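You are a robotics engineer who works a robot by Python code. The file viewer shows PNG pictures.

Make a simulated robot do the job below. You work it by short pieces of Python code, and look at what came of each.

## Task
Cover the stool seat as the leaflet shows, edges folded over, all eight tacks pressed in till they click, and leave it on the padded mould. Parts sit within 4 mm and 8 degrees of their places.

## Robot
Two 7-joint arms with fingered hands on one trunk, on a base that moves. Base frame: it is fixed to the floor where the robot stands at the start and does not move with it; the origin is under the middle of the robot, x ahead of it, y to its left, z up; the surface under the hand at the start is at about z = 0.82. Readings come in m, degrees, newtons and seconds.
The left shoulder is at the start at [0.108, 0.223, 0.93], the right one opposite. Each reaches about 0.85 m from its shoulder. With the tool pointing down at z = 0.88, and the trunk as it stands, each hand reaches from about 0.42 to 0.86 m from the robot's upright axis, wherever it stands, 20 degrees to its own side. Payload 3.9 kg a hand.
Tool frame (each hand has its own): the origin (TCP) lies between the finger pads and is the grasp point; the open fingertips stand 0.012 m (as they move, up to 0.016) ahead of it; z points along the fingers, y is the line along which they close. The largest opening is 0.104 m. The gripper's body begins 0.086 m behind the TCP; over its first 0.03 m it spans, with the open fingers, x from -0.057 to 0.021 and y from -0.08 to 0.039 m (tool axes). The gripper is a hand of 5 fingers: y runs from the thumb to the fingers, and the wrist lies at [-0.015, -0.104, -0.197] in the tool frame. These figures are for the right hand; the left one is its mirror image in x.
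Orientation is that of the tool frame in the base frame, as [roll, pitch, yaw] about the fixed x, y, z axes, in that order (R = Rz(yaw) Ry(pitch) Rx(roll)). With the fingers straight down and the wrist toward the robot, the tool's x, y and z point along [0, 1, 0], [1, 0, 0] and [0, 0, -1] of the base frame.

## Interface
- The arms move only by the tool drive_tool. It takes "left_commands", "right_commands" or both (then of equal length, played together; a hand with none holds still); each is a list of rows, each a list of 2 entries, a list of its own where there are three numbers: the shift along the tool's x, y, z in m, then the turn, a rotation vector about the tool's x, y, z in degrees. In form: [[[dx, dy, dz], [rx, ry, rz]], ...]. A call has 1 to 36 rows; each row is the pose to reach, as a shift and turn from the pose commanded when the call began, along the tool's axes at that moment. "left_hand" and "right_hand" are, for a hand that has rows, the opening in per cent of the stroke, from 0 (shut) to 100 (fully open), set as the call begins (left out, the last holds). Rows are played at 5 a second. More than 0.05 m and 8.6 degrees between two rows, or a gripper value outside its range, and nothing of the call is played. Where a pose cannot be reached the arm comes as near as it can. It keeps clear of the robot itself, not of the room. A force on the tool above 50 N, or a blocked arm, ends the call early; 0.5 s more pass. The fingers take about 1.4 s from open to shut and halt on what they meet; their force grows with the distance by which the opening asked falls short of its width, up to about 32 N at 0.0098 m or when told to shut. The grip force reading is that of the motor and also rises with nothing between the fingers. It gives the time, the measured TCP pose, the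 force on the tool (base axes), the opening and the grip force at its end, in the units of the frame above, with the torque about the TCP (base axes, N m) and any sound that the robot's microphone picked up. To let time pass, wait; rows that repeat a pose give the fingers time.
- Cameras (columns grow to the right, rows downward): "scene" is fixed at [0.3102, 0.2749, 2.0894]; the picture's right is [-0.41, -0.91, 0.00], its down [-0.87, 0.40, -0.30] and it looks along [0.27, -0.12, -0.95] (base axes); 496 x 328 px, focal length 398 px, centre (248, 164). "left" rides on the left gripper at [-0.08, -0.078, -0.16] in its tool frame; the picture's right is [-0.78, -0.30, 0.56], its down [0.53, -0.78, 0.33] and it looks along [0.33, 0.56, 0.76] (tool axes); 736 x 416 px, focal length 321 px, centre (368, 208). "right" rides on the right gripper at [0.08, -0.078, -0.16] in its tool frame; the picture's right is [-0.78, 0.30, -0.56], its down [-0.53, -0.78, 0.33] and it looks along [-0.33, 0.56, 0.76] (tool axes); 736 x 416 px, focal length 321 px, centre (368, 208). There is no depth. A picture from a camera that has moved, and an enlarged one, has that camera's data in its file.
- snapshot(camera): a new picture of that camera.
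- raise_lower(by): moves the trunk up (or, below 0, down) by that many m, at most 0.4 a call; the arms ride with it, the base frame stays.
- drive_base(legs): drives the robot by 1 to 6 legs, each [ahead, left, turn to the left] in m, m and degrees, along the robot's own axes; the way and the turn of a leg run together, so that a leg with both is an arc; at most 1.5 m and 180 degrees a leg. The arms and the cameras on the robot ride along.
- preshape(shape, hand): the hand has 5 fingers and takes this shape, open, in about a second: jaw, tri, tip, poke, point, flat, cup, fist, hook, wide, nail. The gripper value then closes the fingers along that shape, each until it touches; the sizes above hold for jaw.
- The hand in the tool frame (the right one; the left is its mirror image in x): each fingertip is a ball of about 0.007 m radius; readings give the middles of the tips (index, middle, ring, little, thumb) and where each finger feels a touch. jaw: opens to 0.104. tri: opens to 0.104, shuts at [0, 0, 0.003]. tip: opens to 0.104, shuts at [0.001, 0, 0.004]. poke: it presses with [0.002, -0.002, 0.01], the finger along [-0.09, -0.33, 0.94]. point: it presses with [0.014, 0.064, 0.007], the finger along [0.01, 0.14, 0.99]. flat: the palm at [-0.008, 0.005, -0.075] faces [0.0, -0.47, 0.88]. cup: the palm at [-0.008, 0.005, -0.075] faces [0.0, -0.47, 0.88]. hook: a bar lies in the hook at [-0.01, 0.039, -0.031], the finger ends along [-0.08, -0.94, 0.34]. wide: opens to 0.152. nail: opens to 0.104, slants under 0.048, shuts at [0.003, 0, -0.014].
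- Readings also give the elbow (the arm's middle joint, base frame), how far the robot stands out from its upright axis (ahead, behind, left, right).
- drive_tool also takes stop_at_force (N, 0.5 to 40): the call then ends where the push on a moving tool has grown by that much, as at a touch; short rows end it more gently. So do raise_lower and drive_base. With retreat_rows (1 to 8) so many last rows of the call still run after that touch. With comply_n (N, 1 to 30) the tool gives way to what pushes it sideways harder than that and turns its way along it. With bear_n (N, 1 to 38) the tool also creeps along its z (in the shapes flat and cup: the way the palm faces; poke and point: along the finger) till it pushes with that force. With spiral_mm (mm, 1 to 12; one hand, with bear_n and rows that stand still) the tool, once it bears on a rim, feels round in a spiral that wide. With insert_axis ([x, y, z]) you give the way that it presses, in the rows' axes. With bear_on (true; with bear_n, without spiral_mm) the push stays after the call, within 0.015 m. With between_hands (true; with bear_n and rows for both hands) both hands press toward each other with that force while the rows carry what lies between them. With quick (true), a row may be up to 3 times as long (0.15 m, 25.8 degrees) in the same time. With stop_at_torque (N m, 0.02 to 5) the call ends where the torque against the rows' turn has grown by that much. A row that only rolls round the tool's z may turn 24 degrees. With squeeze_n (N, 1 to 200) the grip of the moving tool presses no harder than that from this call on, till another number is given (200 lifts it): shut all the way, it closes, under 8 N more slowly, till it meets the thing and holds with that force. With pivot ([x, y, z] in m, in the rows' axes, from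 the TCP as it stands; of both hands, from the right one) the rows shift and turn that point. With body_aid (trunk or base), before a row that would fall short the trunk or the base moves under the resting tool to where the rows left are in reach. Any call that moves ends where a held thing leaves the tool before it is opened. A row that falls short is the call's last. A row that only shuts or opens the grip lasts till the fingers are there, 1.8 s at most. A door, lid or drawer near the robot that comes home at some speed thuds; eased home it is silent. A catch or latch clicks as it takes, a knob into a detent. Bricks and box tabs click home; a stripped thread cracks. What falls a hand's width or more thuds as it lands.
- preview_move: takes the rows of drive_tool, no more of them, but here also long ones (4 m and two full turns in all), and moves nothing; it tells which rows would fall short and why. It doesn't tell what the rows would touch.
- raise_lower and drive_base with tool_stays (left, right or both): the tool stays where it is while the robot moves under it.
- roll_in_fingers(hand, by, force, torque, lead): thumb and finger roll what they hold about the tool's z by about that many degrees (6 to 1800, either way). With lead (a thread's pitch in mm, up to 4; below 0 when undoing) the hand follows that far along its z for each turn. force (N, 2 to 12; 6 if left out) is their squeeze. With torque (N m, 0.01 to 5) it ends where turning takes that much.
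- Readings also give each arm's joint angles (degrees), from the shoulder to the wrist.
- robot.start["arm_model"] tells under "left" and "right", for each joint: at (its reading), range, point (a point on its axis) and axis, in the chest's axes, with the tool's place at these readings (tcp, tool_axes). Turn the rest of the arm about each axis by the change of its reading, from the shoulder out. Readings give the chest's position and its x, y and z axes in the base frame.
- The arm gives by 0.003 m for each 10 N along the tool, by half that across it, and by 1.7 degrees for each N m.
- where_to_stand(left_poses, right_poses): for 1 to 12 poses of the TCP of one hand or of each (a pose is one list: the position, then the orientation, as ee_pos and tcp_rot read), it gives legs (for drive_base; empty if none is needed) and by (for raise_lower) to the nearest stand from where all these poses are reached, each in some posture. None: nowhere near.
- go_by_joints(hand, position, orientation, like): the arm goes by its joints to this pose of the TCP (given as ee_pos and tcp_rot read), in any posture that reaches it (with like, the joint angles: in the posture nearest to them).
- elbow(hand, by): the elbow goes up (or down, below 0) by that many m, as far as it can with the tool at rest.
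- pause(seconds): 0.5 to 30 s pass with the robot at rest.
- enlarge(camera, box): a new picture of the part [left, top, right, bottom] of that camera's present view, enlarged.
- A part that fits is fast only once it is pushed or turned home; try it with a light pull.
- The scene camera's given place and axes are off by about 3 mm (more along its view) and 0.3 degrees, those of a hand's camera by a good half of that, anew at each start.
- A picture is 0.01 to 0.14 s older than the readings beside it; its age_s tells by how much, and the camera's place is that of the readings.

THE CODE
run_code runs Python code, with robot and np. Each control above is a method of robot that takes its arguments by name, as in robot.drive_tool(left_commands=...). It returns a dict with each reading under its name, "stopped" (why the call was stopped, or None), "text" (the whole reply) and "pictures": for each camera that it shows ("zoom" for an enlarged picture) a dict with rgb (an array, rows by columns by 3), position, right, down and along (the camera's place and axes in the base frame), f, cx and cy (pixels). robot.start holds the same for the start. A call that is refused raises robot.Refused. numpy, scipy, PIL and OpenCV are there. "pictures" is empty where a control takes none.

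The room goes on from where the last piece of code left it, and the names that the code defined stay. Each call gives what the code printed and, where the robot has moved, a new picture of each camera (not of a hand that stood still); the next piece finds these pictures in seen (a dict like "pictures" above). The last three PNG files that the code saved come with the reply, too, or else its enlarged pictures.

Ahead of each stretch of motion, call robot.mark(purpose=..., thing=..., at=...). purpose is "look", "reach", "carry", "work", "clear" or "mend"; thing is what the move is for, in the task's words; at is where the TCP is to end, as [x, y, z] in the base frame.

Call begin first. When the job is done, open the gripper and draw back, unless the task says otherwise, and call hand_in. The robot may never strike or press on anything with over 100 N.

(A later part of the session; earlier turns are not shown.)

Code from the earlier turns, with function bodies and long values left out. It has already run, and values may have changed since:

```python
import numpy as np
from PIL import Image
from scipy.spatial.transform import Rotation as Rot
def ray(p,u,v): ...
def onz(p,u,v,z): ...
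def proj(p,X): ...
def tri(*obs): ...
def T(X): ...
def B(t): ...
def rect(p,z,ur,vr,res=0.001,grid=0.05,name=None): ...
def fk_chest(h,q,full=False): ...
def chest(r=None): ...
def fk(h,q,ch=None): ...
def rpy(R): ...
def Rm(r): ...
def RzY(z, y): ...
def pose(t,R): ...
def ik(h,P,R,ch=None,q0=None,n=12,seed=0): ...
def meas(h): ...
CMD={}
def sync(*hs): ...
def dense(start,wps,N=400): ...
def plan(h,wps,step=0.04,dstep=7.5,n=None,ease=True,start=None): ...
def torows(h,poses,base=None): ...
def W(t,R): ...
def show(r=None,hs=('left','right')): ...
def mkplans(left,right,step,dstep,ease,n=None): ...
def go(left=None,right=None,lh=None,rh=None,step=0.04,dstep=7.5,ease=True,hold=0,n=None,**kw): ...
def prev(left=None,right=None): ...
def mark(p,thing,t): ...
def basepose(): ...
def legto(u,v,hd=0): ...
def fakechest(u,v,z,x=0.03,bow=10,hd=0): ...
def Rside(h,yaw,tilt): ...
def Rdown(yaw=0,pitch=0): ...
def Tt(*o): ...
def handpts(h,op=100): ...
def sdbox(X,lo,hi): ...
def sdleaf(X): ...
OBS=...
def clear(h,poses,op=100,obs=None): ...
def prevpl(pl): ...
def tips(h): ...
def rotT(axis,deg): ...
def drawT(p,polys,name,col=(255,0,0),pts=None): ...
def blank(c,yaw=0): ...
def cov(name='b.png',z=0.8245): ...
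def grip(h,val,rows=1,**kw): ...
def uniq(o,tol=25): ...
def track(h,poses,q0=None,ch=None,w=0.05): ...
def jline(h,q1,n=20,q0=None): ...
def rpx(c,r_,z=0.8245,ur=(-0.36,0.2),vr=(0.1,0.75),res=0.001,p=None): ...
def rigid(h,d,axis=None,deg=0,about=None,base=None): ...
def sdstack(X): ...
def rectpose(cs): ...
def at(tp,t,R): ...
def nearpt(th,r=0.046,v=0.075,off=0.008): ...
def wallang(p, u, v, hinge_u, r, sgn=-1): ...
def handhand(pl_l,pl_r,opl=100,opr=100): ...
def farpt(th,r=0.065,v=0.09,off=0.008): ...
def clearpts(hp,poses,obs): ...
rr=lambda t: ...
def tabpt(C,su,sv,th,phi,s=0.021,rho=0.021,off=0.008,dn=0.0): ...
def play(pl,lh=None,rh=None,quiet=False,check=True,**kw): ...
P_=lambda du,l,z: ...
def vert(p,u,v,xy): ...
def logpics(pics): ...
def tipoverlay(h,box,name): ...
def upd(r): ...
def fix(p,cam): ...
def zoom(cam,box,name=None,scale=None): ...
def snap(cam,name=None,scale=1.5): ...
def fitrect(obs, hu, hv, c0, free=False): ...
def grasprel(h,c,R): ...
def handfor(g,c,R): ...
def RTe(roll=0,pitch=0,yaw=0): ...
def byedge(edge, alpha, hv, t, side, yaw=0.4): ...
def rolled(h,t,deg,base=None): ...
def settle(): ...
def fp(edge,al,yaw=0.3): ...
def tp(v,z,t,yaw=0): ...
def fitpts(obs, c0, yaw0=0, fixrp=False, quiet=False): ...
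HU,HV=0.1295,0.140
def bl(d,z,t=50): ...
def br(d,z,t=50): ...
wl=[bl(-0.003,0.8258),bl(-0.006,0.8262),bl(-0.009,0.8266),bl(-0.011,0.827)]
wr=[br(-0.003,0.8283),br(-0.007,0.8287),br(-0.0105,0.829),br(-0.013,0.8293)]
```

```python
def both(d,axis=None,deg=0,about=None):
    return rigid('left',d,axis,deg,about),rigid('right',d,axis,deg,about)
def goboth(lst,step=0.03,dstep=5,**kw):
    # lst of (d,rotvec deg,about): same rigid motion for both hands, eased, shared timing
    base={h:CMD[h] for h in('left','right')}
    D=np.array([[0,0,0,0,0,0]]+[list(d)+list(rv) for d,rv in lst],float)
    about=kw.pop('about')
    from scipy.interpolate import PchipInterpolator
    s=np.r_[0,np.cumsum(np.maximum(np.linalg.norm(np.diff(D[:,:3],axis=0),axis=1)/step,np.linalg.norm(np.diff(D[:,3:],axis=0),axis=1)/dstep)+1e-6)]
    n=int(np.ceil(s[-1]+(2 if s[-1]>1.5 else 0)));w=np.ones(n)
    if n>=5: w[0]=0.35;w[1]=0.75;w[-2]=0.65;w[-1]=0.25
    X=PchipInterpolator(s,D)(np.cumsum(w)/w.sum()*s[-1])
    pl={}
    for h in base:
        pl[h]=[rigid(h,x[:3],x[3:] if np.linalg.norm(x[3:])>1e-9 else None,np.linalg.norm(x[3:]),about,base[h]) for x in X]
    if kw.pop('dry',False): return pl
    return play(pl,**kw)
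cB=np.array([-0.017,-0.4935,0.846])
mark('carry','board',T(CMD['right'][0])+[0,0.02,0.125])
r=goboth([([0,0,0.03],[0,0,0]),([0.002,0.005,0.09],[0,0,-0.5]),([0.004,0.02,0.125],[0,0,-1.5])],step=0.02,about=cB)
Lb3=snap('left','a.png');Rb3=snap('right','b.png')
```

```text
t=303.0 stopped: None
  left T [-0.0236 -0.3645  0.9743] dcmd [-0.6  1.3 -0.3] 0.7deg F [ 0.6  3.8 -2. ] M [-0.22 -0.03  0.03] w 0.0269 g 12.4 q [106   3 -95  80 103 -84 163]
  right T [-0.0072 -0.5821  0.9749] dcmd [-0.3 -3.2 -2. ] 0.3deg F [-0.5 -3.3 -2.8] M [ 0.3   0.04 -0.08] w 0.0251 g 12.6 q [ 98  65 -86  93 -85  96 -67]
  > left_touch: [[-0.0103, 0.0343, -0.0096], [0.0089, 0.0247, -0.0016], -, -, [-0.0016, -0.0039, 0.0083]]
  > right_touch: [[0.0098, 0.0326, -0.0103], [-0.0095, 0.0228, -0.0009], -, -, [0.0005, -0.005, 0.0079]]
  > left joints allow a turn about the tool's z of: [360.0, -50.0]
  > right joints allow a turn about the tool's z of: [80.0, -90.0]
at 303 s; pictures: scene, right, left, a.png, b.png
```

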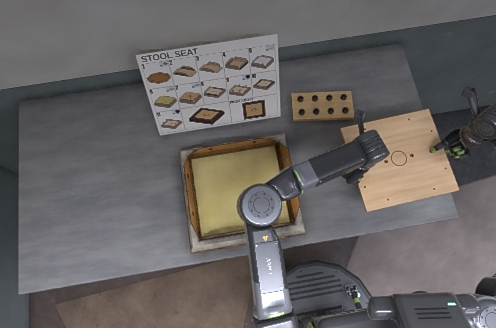

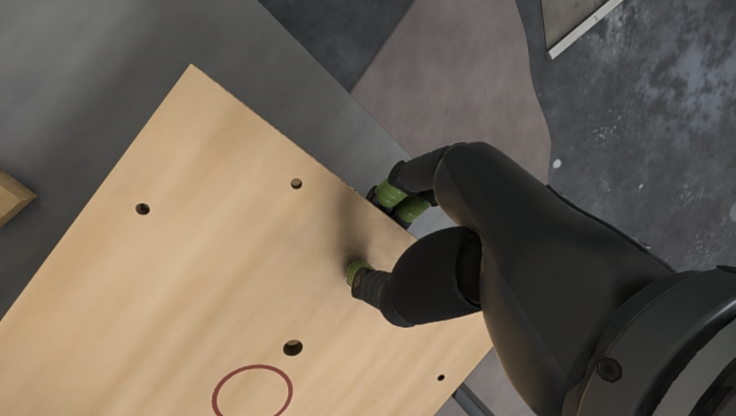

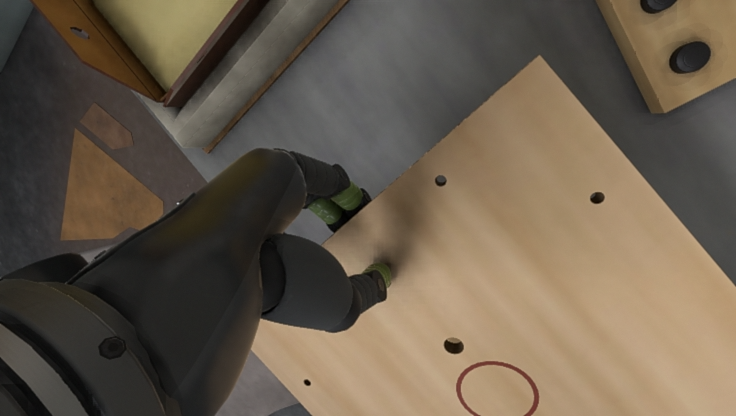

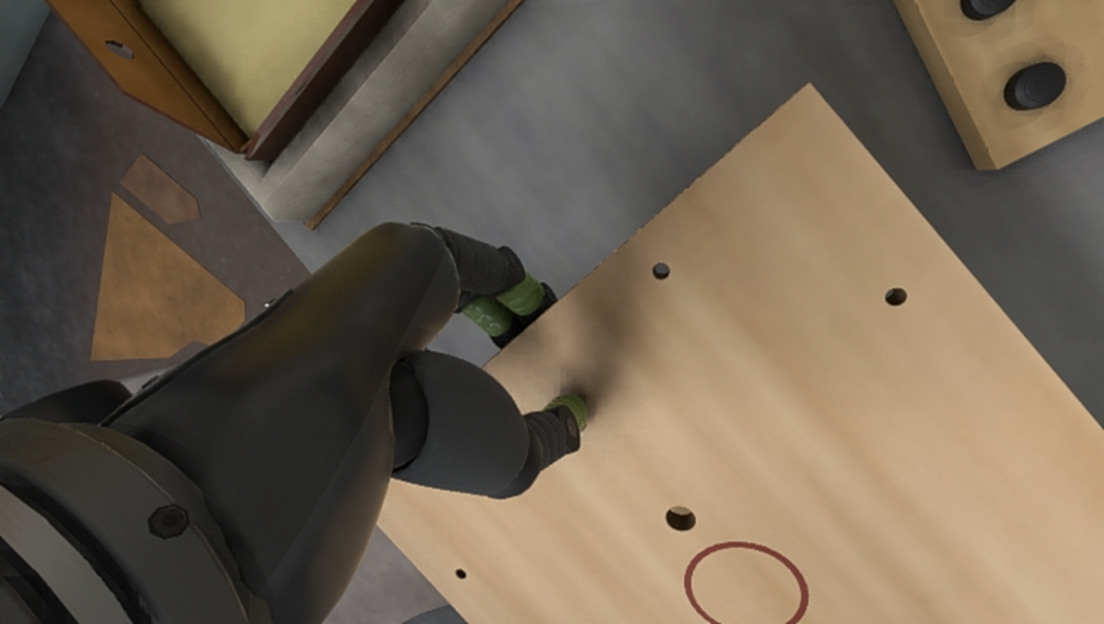

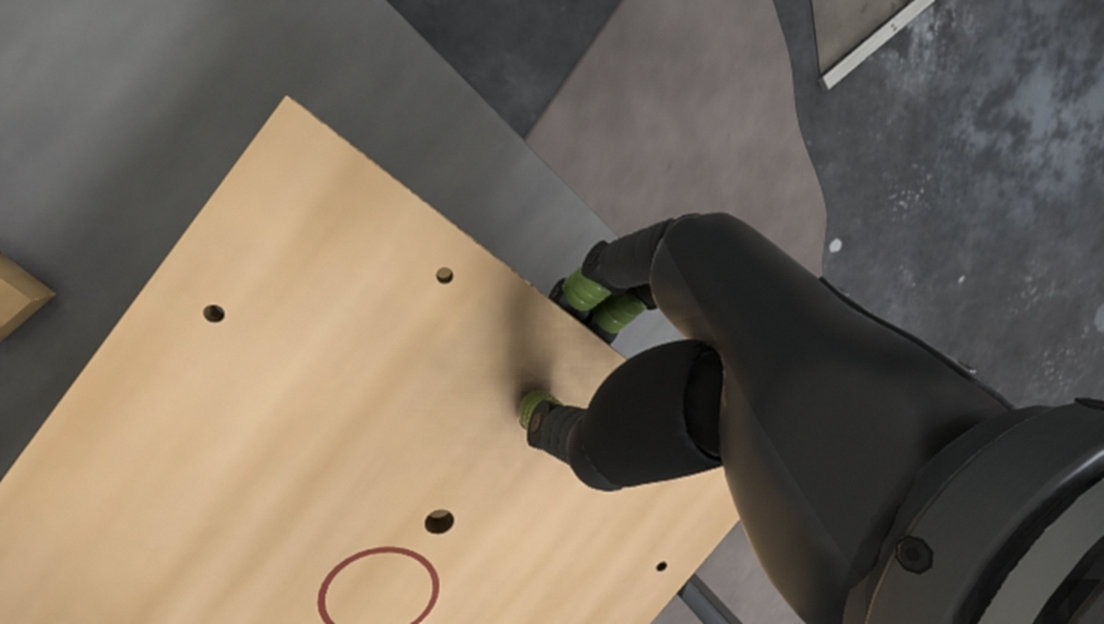

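```python
oL=[(Lb3,809,83,(HU,HV)),(Lb3,661,271,(0.06,0.124)),(Lb3,896,297,(0.11,0.07)),(Lb3,680,518,(0,0.04)),(Lb3,461,574,(-0.11,0.07))]
oR=[(Rb3,287,96,(HU,-HV)),(Rb3,444,275,(0.06,-0.124)),(Rb3,213,313,(0.11,-0.07)),(Rb3,439,521,(0,-0.04)),(Rb3,661,566,(-0.11,-0.07))]
cl,Rl=fitpts(oL,[-0.017,-0.473,0.97],4);cr,Rr=fitpts(oR,[-0.017,-0.473,0.97],4);c,R=fitpts(oL+oR,[-0.017,-0.473,0.97],4)
rv=-Rot.from_matrix(R).as_rotvec(degrees=True)+[0,0,0.1];print(rv)
d=np.array([-0.003,-0.035,c[2]+0.005])-c
lst=[(d*0.5+[0,0,0.004],rv*0.6),(d,rv)]
pl=goboth(lst,step=0.03,about=c,dry=True);prevpl(pl)
for h in pl: clear(h,pl[h],40,{k:OBS[k] for k in('leaflet','box')});print([np.round(q) for _,q in track(h,pl[h])][-1])
P,Rq=pl['left'][-1];print('left cam',T(P+Rq@[-0.08,-0.078,-0.16]))
```

```text
centre [-0.013  -0.4738  0.9707] rpy [ 0.29 -1.84  3.41] res [ 0.1 -0.3  0.1 -0.1 -0.4  0.2  0.3  0.2 -0.  -0.1]
centre [-0.0132 -0.4711  0.9725] rpy [ 0.09 -1.9   3.57] res [-0.3 -0.3 -0.1 -0.2  0.6  0.2 -0.1  0.3 -0.1 -0. ]
centre [-0.013  -0.4724  0.9732] rpy [-0.47 -2.39  3.47] res [-0.6 -2.1 -0.9 -0.9 -0.3 -0.5 -0.7  0.5 -1.2 -0.8  0.  -2.2  1.  -0.8  0.5 -0.4  0.8 -0.   1.  -0.6]
[ 0.3992  2.4013 -3.3603]
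every row is in reach
left 17 {'leaflet': (0.2679, 16, [-0.01, 0.045, -0.035]), 'box': (0.0295, 16, [-0.006, 0.028, 0.004])}
[ 110.   59. -102.   88.  102.  -94.  113.]
right 17 {'leaflet': (0.2668, 16, [0.006, 0.028, 0.004]), 'box': (0.0319, 16, [0.006, 0.028, 0.004])}
[106.   2. -97.  71. -73.  86. -25.]
left cam [0.0845 0.1052 1.15  ]
at 303 s; pictures: scene
```

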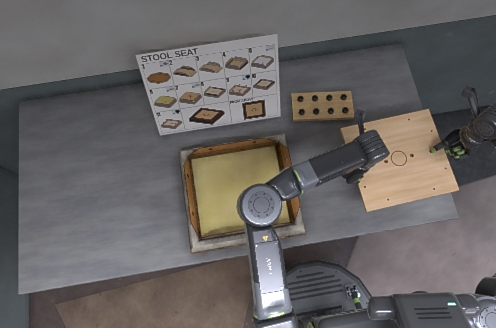

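```python
rv=np.array([0,1.9,-3.4]);c=np.array([-0.013,-0.4724,0.9716])
d=np.array([-0.003,-0.001,0.966])-c
lst=[(d*0.5+[0,0,0.010],rv*0.6),(d*0.9+[0,0,0.005],rv*0.95),(d,rv)]
pl=goboth(lst,step=0.03,about=c,dry=True)
for h in pl: clear(h,pl[h],40,{k:OBS[k] for k in('leaflet','box')})
mark('carry','board',T(pl['right'][-1][0]))
r=play(pl)
Lb4=snap('left','a.png');Rb4=snap('right','b.png');Sb4=zoom('scene',[170,115,330,255],'c.png')
```

```text
left 18 {'leaflet': (0.262, 17, [-0.01, 0.045, -0.035]), 'box': (0.0181, 17, [-0.006, 0.028, 0.004])}
right 18 {'leaflet': (0.2621, 17, [0.007, 0.032, -0.006]), 'box': (0.02, 17, [0.006, 0.028, 0.004])}
t=307.1 stopped: None
  left T [-0.0076  0.1083  0.9672] dcmd [-1.1  2.4 -2. ] 0.9deg F [-0.7  5.1 -1.2] M [-0.46  0.01  0.08] w 0.0256 g 12.0 q [106  64 -98  88  99 -93 109]
  right T [-0.0036 -0.1102  0.9687] dcmd [-0.5 -2.5 -2.5] 0.5deg F [ 0.4 -4.9 -3.5] M [ 0.2   0.01 -0.07] w 0.0246 g 11.9 q [ 98  -1 -87  70 -84  91 -22]
  > left_touch: [[-0.0101, 0.0328, -0.0102], [0.0098, 0.0255, -0.0018], -, -, [-0.0023, -0.0047, 0.0093]]
  > right_touch: [[0.0104, 0.032, -0.0116], [-0.0078, 0.0214, 0.0001], -, -, [0.0008, -0.0046, 0.0073]]
  > left joints allow a turn about the tool's z of: [190.0, -60.0]
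  > right joints allow a turn about the tool's z of: [290.0, -270.0]
at 307 s; pictures: scene, right, left, a.png, b.png, c.png
```

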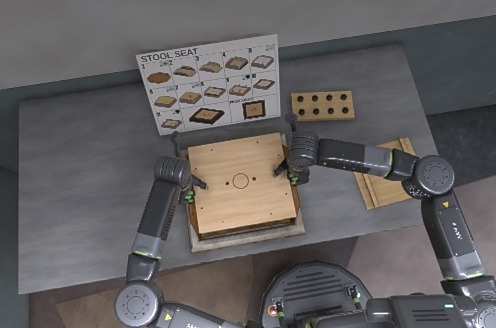

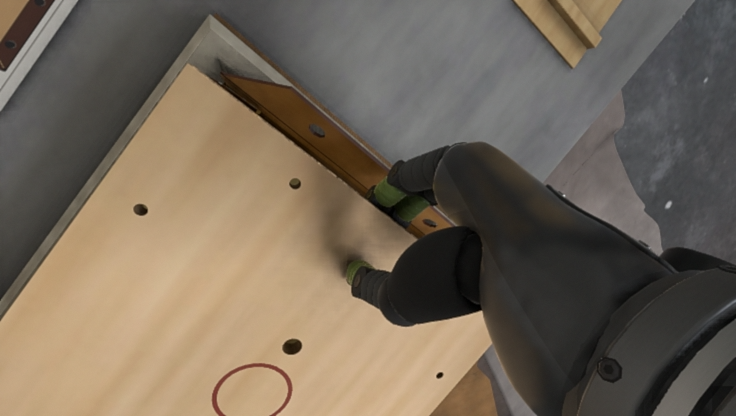

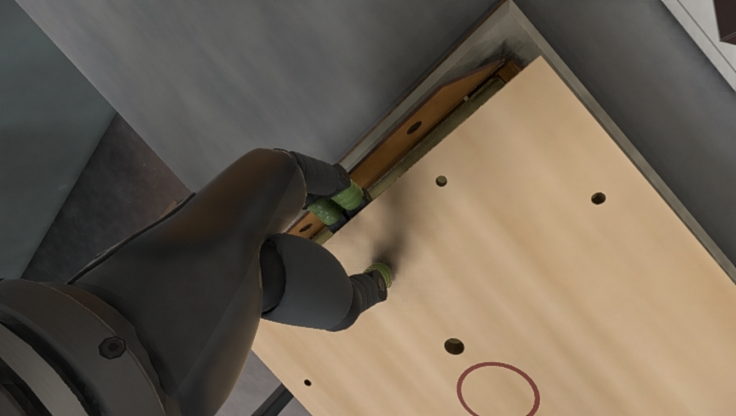

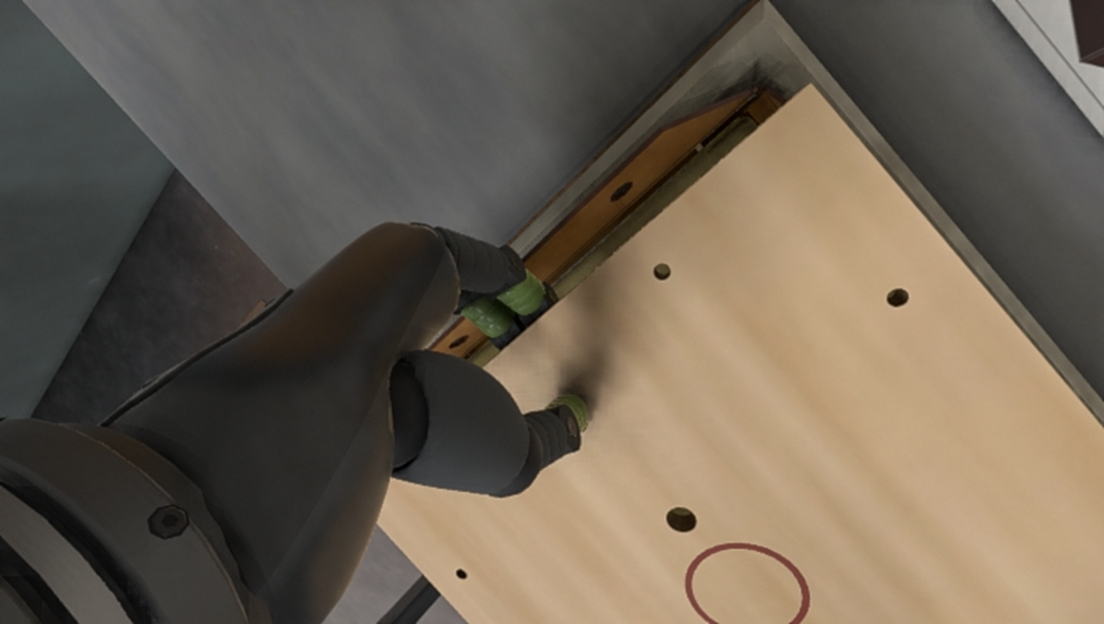

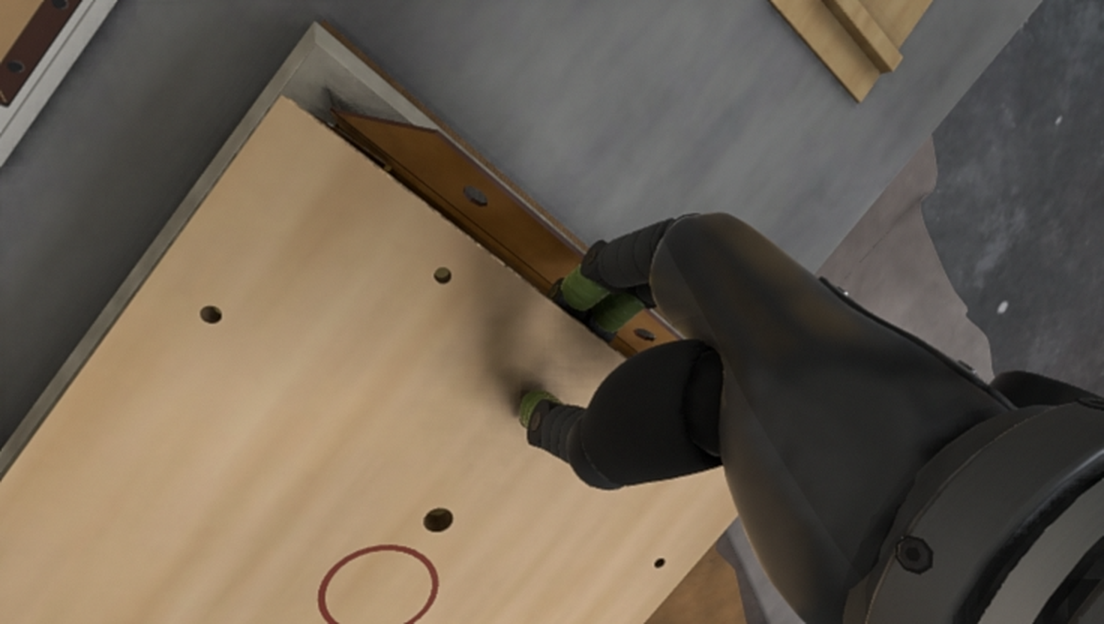

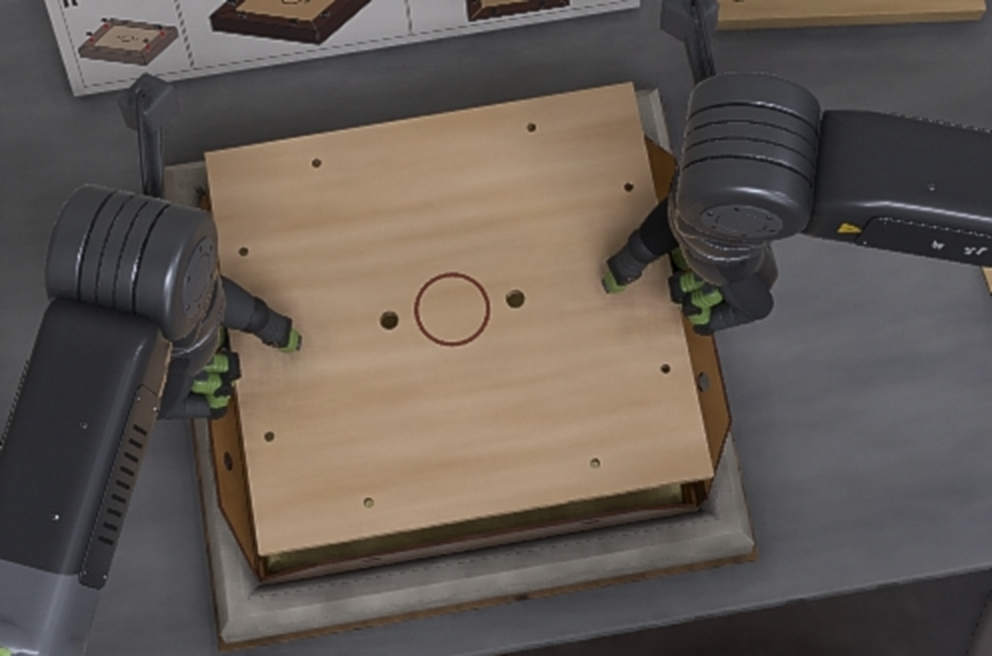

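```python
zl=zoom('left',[440,45,540,115],None,1.5)
im=np.clip((zl['rgb']/255.0)**0.6*300,0,255).astype(np.uint8);Image.fromarray(im).save('a.png')
zr=zoom('right',[175,50,285,125],None,1.5)
im=np.clip((zr['rgb']/255.0)**0.6*300,0,255).astype(np.uint8);Image.fromarray(im).save('b.png')
oL=[(Lb4,811,84,(HU,HV)),(Lb4,662,271,(0.06,0.124)),(Lb4,898,298,(0.11,0.07)),(Lb4,681,519,(0,0.04)),(Lb4,461,574,(-0.11,0.07))]
oR=[(Rb4,283,96,(HU,-HV)),(Rb4,442,275,(0.06,-0.124)),(Rb4,210,314,(0.11,-0.07)),(Rb4,438,519,(0,-0.04)),(Rb4,659,563,(-0.11,-0.07))]
oS=[(Sb4,632,83,(HU,-HV)),(Sb4,205,153,(HU,HV)),(Sb4,259,554,(-HU,HV)),(Sb4,712,475,(-HU,-HV)),(Sb4,316,163,(.11,.07)),(Sb4,531,127,(.11,-.07)),(Sb4,368,502,(-.11,.07)),(Sb4,595,463,(-.11,-.07)),(Sb4,243,251,(.06,.124)),(Sb4,269,436,(-.06,.124)),(Sb4,628,187,(.06,-.124)),(Sb4,665,369,(-.06,-.124))]
for o in(oL,oR,oS): fitpts(o,[0,0,0.966],0)
print(T(zl['position']),T(zr['position']))
```

```text
centre [-0.0028  0.      0.963 ] rpy [-0.45 -0.46 -0.04] res [ 0.1 -0.3  0.3 -0.  -0.5  0.2  0.1  0.3  0.1 -0.1]
centre [-0.0044  0.0008  0.9642] rpy [-0.41 -0.41  0.32] res [-0.4 -0.4 -0.1 -0.2  0.8  0.2 -0.2  0.4 -0.1 -0.1]
centre [ 0.0006 -0.0032  0.9606] rpy [-0.68 -1.42  0.23] res [ 0.1 -0.4 -0.5 -0.3 -0.1 -0.4  0.4 -0.1  0.2  0.2  0.1  0.6  0.1 -0.1 -0.5 -0.1  0.2  0.2  0.1  0.3  0.1  0.1 -0.1  0.1]
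[0.0833 0.1465 1.1348] [ 0.0828 -0.1465  1.1374]
at 307 s; pictures: a.png, b.png
```

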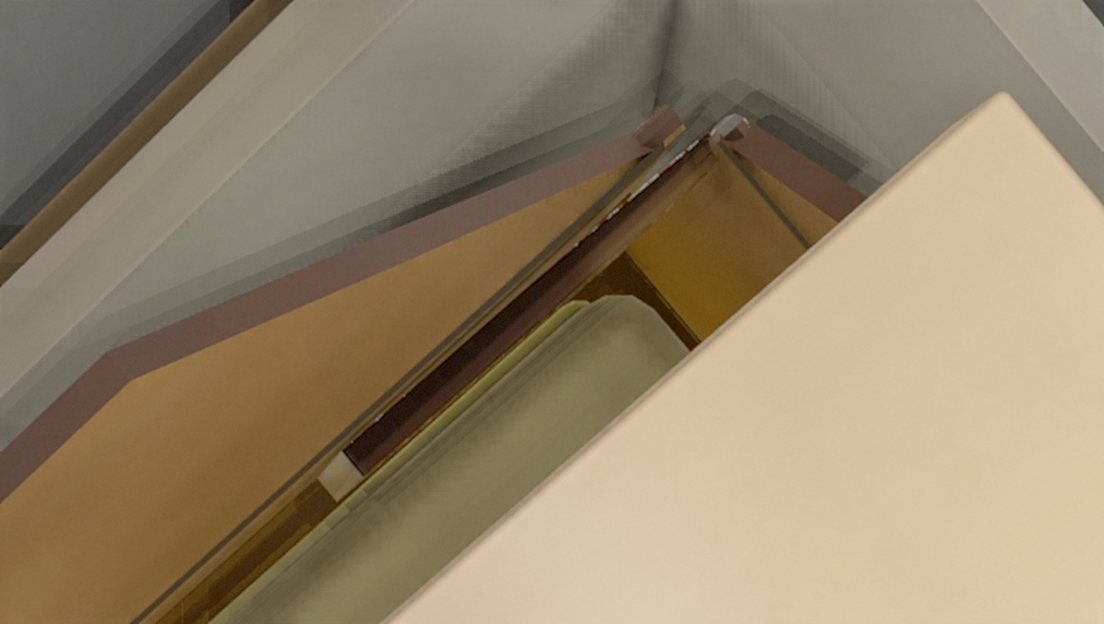

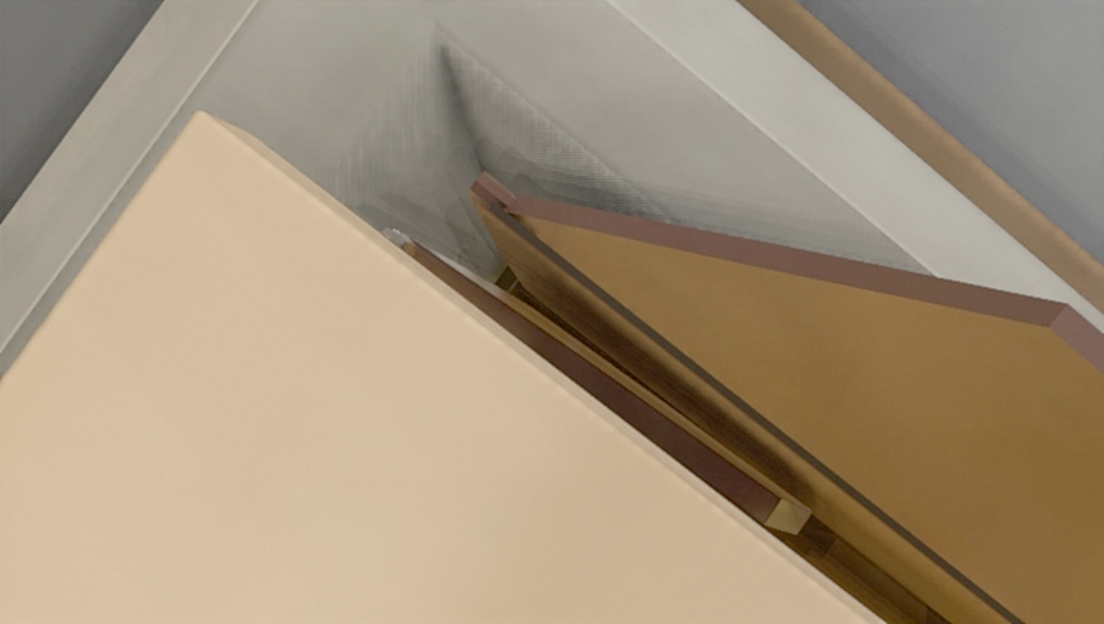

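```python
print('far floor crease',T(onz(zl,624,252,0.835)),T(onz(zl,698,344,0.835)))
print('wad far edge',T(onz(zl,589,303,0.839)),'wad left edge',T(onz(zl,555,311,0.839)),T(onz(zl,330,515,0.839)),T(onz(zl,210,620,0.839)))
print('foam far',T(onz(zl,665,322,0.864)),'foam left',T(onz(zl,560,326,0.864)),T(onz(zl,350,510,0.864)))
print('L tab inner top',T(onz(zl,712,157,0.882)),T(onz(zl,364,474,0.876)),'tab outer',T(onz(zl,343,451,0.876)))
print('far crease',T(onz(zl,721,143,0.883)),T(onz(zl,808,245,0.883)),'left crease',T(onz(zl,655,152,0.883)),T(onz(zl,135,622,0.883)))
print('left floor crease?',T(onz(zl,160,622,0.835)),T(onz(zl,318,480,0.835)))
print('L flap top',T(onz(zl,130,381,0.921)),T(onz(zl,106,352,0.921)))
print('R tab inner top',T(onz(zr,412,258,0.882)),T(onz(zr,765,523,0.876)),'outer',T(onz(zr,780,498,0.876)),'crease',T(onz(zr,520,222,0.883)),T(onz(zr,1015,622,0.883)),'flap top',T(onz(zr,1050,327,0.915)))
print('R far wall corner',T(onz(zr,400,240,0.883)))
```

```text
far floor crease [0.1288 0.1468 0.835 ] [0.1286 0.136  0.835 ]
wad far edge [0.1235 0.1455 0.839 ] wad left edge [0.121 0.147 0.839] [0.0956 0.1467 0.839 ] [0.0816 0.1469 0.839 ]
foam far [0.1234 0.1402 0.864 ] foam left [0.1173 0.1457 0.864 ] [0.096  0.1459 0.864 ]
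L tab inner top [0.1302 0.1477 0.882 ] [0.098  0.1474 0.876 ] tab outer [0.098  0.1499 0.876 ]
far crease [0.1311 0.148  0.883 ] [0.1311 0.1379 0.883 ] left crease [0.1274 0.1509 0.883 ] [0.0774 0.1508 0.883 ]
left floor crease? [0.078 0.15  0.835] [0.097 0.15  0.835]
L flap top [0.0881 0.1626 0.921 ] [0.0882 0.1652 0.921 ]
R tab inner top [ 0.1293 -0.1356  0.882 ] [ 0.0964 -0.136   0.876 ] outer [ 0.0967 -0.1386  0.876 ] crease [ 0.1245 -0.1435  0.883 ] [ 0.075  -0.1431  0.883 ] flap top [ 0.0869 -0.1628  0.915 ]
R far wall corner [ 0.1306 -0.1362  0.883 ]
at 307 s; pictures: none, as the robot has not moved
```

```python
print(tips('left')[:2],tips('right')[:2])
c=np.array([-0.0036,0.0004,0.9636])
zt=(tips('left')[0][2]+tips('right')[0][2])/2
rv=np.array([0.4,0.45,-0.2])
lst=[([0.0003,0.002,0.926-zt],rv),([0.0003,0.004,0.919-zt],rv),([0.0003,0.013,0.910-zt],rv),([0.0003,0.012,0.903-zt],rv),([0.0003,0.0075,0.899-zt],rv)]
pl=goboth(lst,step=0.007,about=c,dry=True)
mark('carry','board',T(pl['right'][-1][0]))
r=play(pl,stop_at_force=10)
print(tips('left')[:2],tips('right')[:2])
Lb4=snap('left','a.png');Rb4=snap('right','b.png');Sb4=zoom('scene',[170,115,330,255],'c.png')
```

```text
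[[ 0.0033  0.1292  0.9449]
 [-0.016   0.126   0.9475]] [[ 0.0053 -0.1302  0.9457]
 [-0.0111 -0.1266  0.9508]]
t=310.0 stopped: None
  left T [-0.006   0.1165  0.9225] dcmd [-0.2  3.1 -1.2] 0.7deg F [-1.2  5.6 -0.6] M [-0.32  0.02  0.01] w 0.0255 g 12.1 q [ 102   64 -100   88   97  -88  107]
  right T [-0.0034 -0.1023  0.9213] dcmd [-0.3 -2.  -2.8] 0.3deg F [ 0.4 -4.6 -1.8] M [ 0.33 -0.02 -0.09] w 0.0253 g 12.1 q [ 94  -2 -90  69 -86  87 -22]
  > left_touch: [[-0.01, 0.0334, -0.0101], [0.0085, 0.0237, -0.0007], -, -, [-0.0009, -0.0049, 0.0084]]
  > right_touch: [[0.0093, 0.0322, -0.0097], [-0.0072, 0.0209, 0.0005], -, -, [0.0015, -0.0054, 0.0086]]
  > left joints allow a turn about the tool's z of: [180.0, -60.0]
  > right joints allow a turn about the tool's z of: [290.0, -260.0]
[[ 0.0049  0.1377  0.9004]
 [-0.0137  0.1336  0.9029]] [[ 0.0056 -0.1211  0.8991]
 [-0.0111 -0.1186  0.9033]]
at 310 s; pictures: scene, right, left, a.png, b.png, c.png
```

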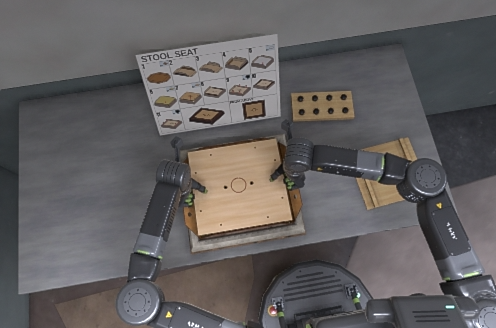

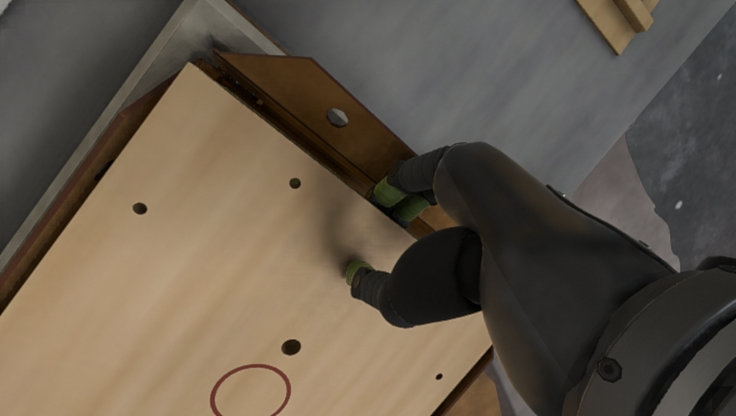

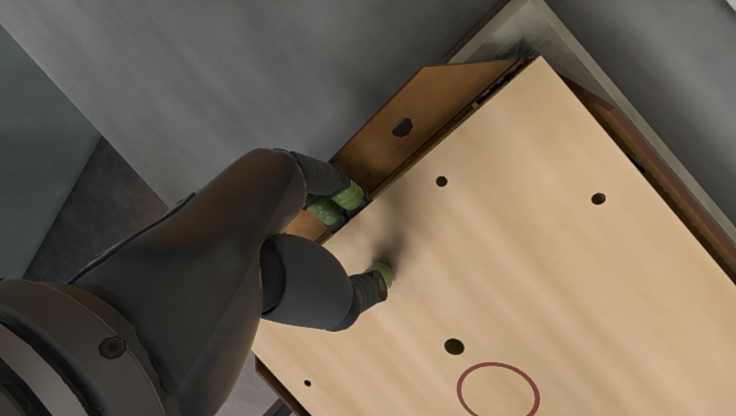

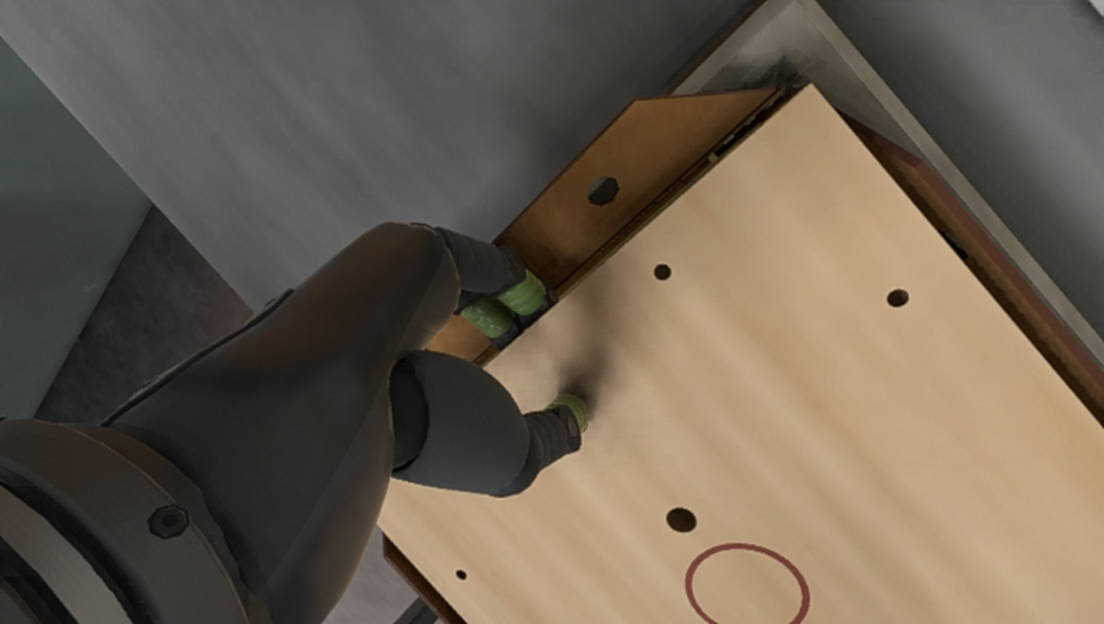

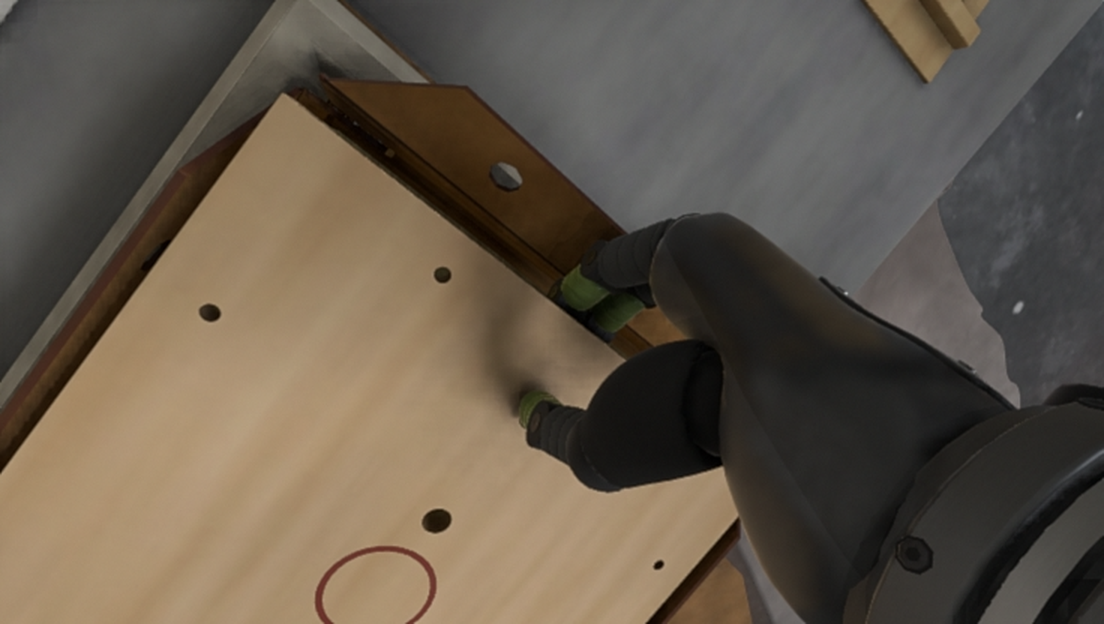

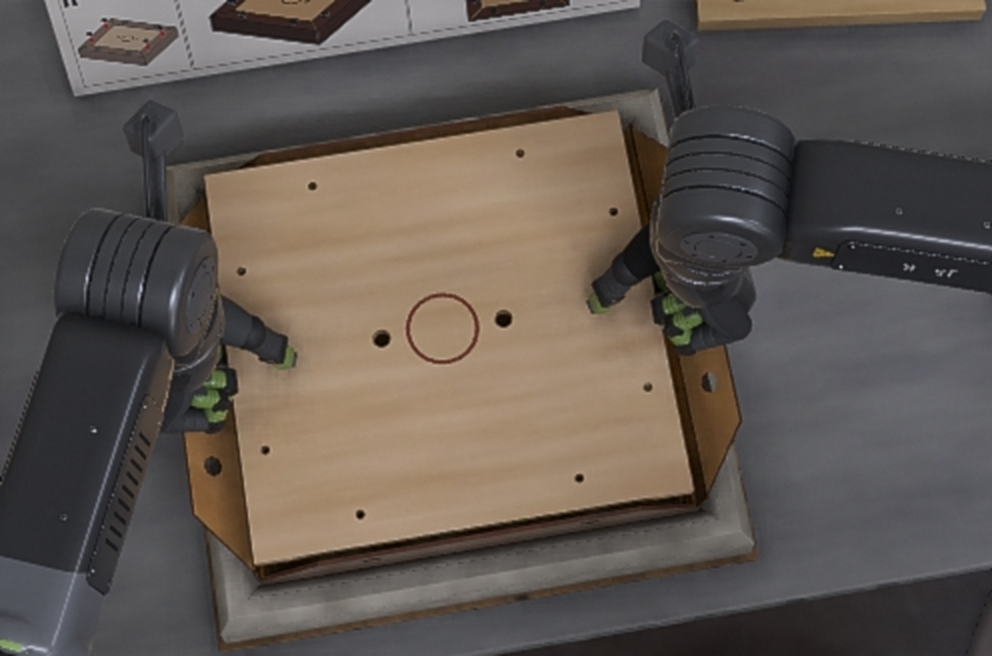

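```python
def bright(p,name,g=0.6,k=300):
    Image.fromarray(np.clip((p['rgb']/255.0)**g*k,0,255).astype(np.uint8)).save(name)
zl=zoom('left',[455,45,555,115],None,1.5);bright(zl,'a.png')
zr=zoom('right',[175,45,285,120],None,1.5);bright(zr,'b.png')
oL=[(Lb4,811,84,(HU,HV)),(Lb4,662,272,(0.06,0.124)),(Lb4,898,298,(0.11,0.07)),(Lb4,681,520,(0,0.04)),(Lb4,461,575,(-0.11,0.07))]
oR=[(Rb4,283,94,(HU,-HV)),(Rb4,442,275,(0.06,-0.124)),(Rb4,209,312,(0.11,-0.07)),(Rb4,436,521,(0,-0.04)),(Rb4,658,565,(-0.11,-0.07))]
oS=[(Sb4,617,111,(HU,-HV)),(Sb4,205,175,(HU,HV)),(Sb4,254,564,(-HU,HV)),(Sb4,693,491,(-HU,-HV)),(Sb4,312,186,(.11,.07)),(Sb4,520,153,(.11,-.07)),(Sb4,360,514,(-.11,.07)),(Sb4,579,478,(-.11,-.07)),(Sb4,241,271,(.06,.124)),(Sb4,265,450,(-.06,.124)),(Sb4,613,211,(.06,-.124)),(Sb4,647,386,(-.06,-.124))]
for o in(oL,oR,oS): fitpts(o,[0,0,0.92],0)
```

```text
centre [-0.0032  0.006   0.9179] rpy [ 0.2  -0.08 -0.15] res [ 0.1 -0.3  0.2 -0.2 -0.4  0.3  0.2  0.1  0.  -0. ]
centre [-0.0033  0.0094  0.9187] rpy [0.26 0.04 0.04] res [-0.1 -0.3 -0.2 -0.3  0.5  0.4 -0.   0.1 -0.2  0.1]
centre [0.0007 0.0039 0.9168] rpy [-0.23 -0.98 -0.06] res [ 0.5 -0.6 -0.8  0.2  0.1 -0.6 -0.1 -0.7  0.1  0.2 -0.   0.3  0.1 -0.  -0.3 -0.2  0.  -0.  -0.   0.2  0.2  0.3  0.2  1. ]
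at 310 s; pictures: a.png, b.png
```

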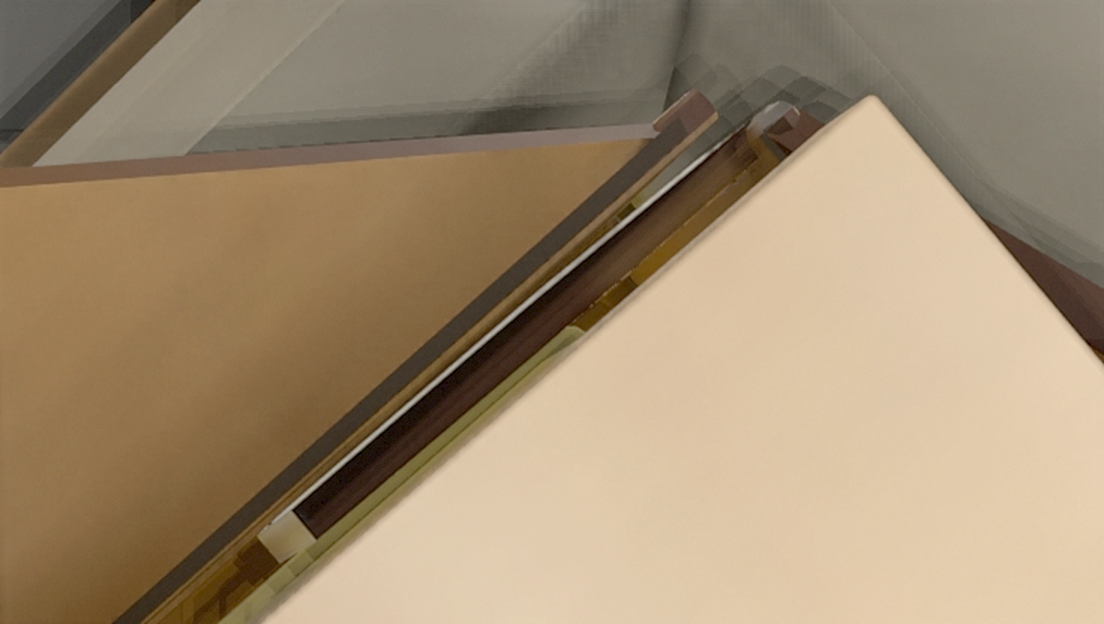

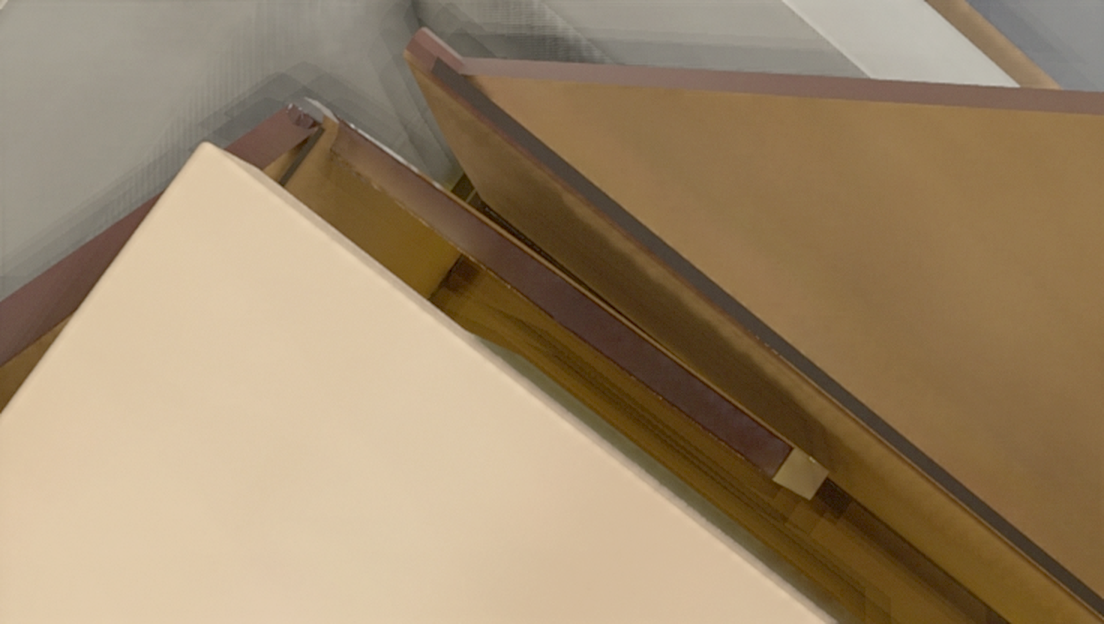

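```python
print('L tab',T(onz(zl,745,168,0.882)),T(onz(zl,318,537,0.876)),'board edge',T(onz(zl,872,97,0.918)),T(onz(zl,262,622,0.918)))
print('R tab',T(onz(zr,335,152,0.882)),T(onz(zr,772,477,0.876)),'board edge',T(onz(zr,203,145,0.9187)),T(onz(zr,815,622,0.9187)))
print('far crease',T(onz(zr,320,128,0.883)),'floor crease',T(onz(zr,462,255,0.835)))
```

```text
L tab [0.1281 0.1461 0.882 ] [0.0968 0.1462 0.876 ] board edge [0.1267 0.1454 0.918 ] [0.0895 0.1456 0.918 ]
R tab [ 0.129  -0.1334  0.882 ] [ 0.0971 -0.1345  0.876 ] board edge [ 0.1261 -0.1303  0.9187] [ 0.088  -0.1303  0.9187]
far crease [ 0.1303 -0.1341  0.883 ] floor crease [ 0.1278 -0.1321  0.835 ]
at 310 s; pictures: none, as the robot has not moved
```

```python
sync()
wr=[rigid('right',[0,0,0]),rigid('right',[0,-0.001,0]),rigid('right',[0,-0.003,0.0005])]+[rigid('right',[0,-0.003-0.003*k,0.0005+0.0006*k]) for k in range(1,7)]
wl=[CMD['left']]*len(wr)
mark('carry','board',T(wr[-1][0]))
r=play({'left':wl,'right':wr},rh=55,squeeze_n=5)
print(tips('left')[:2],tips('right')[:2])
Lb4=snap('left','a.png');Rb4=snap('right','b.png');Sb4=zoom('scene',[170,115,330,255],'c.png')
```

```text
t=317.1 stopped: None
  left T [-0.0057  0.1141  0.9227] dcmd [ 0.3 -2.4  0.2] 0.4deg F [ 0.4  0.1 -0.7] M [-0.03 -0.01  0.01] w 0.0242 g 4.8 q [ 102   63 -101   88   97  -88  107]
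  right T [-0.0053 -0.122   0.9287] dcmd [-1.9  1.2  3.3] 0.4deg F [0.  1.  1.5] M [-0.07  0.02 -0.06] w 0.06 g 0.0 q [ 94   1 -90  72 -86  87 -22]
  > left_touch: [[-0.0098, 0.0306, -0.0109], [0.0086, 0.0212, -0.0003], -, -, [-0.0001, 0.0013, 0.0057]]
  > right_touch: [-, [-0.0075, 0.0587, -0.0048], -, -, -]
  > left joints allow a turn about the tool's z of: [180.0, -60.0]
  > right joints allow a turn about the tool's z of: [290.0, -270.0]
[[ 0.0044  0.1324  0.9009]
 [-0.0133  0.1313  0.9031]] [[ 0.0042 -0.1467  0.9013]
 [-0.0128 -0.1502  0.9006]]
at 317 s; pictures: scene, right, a.png, b.png, c.png
```

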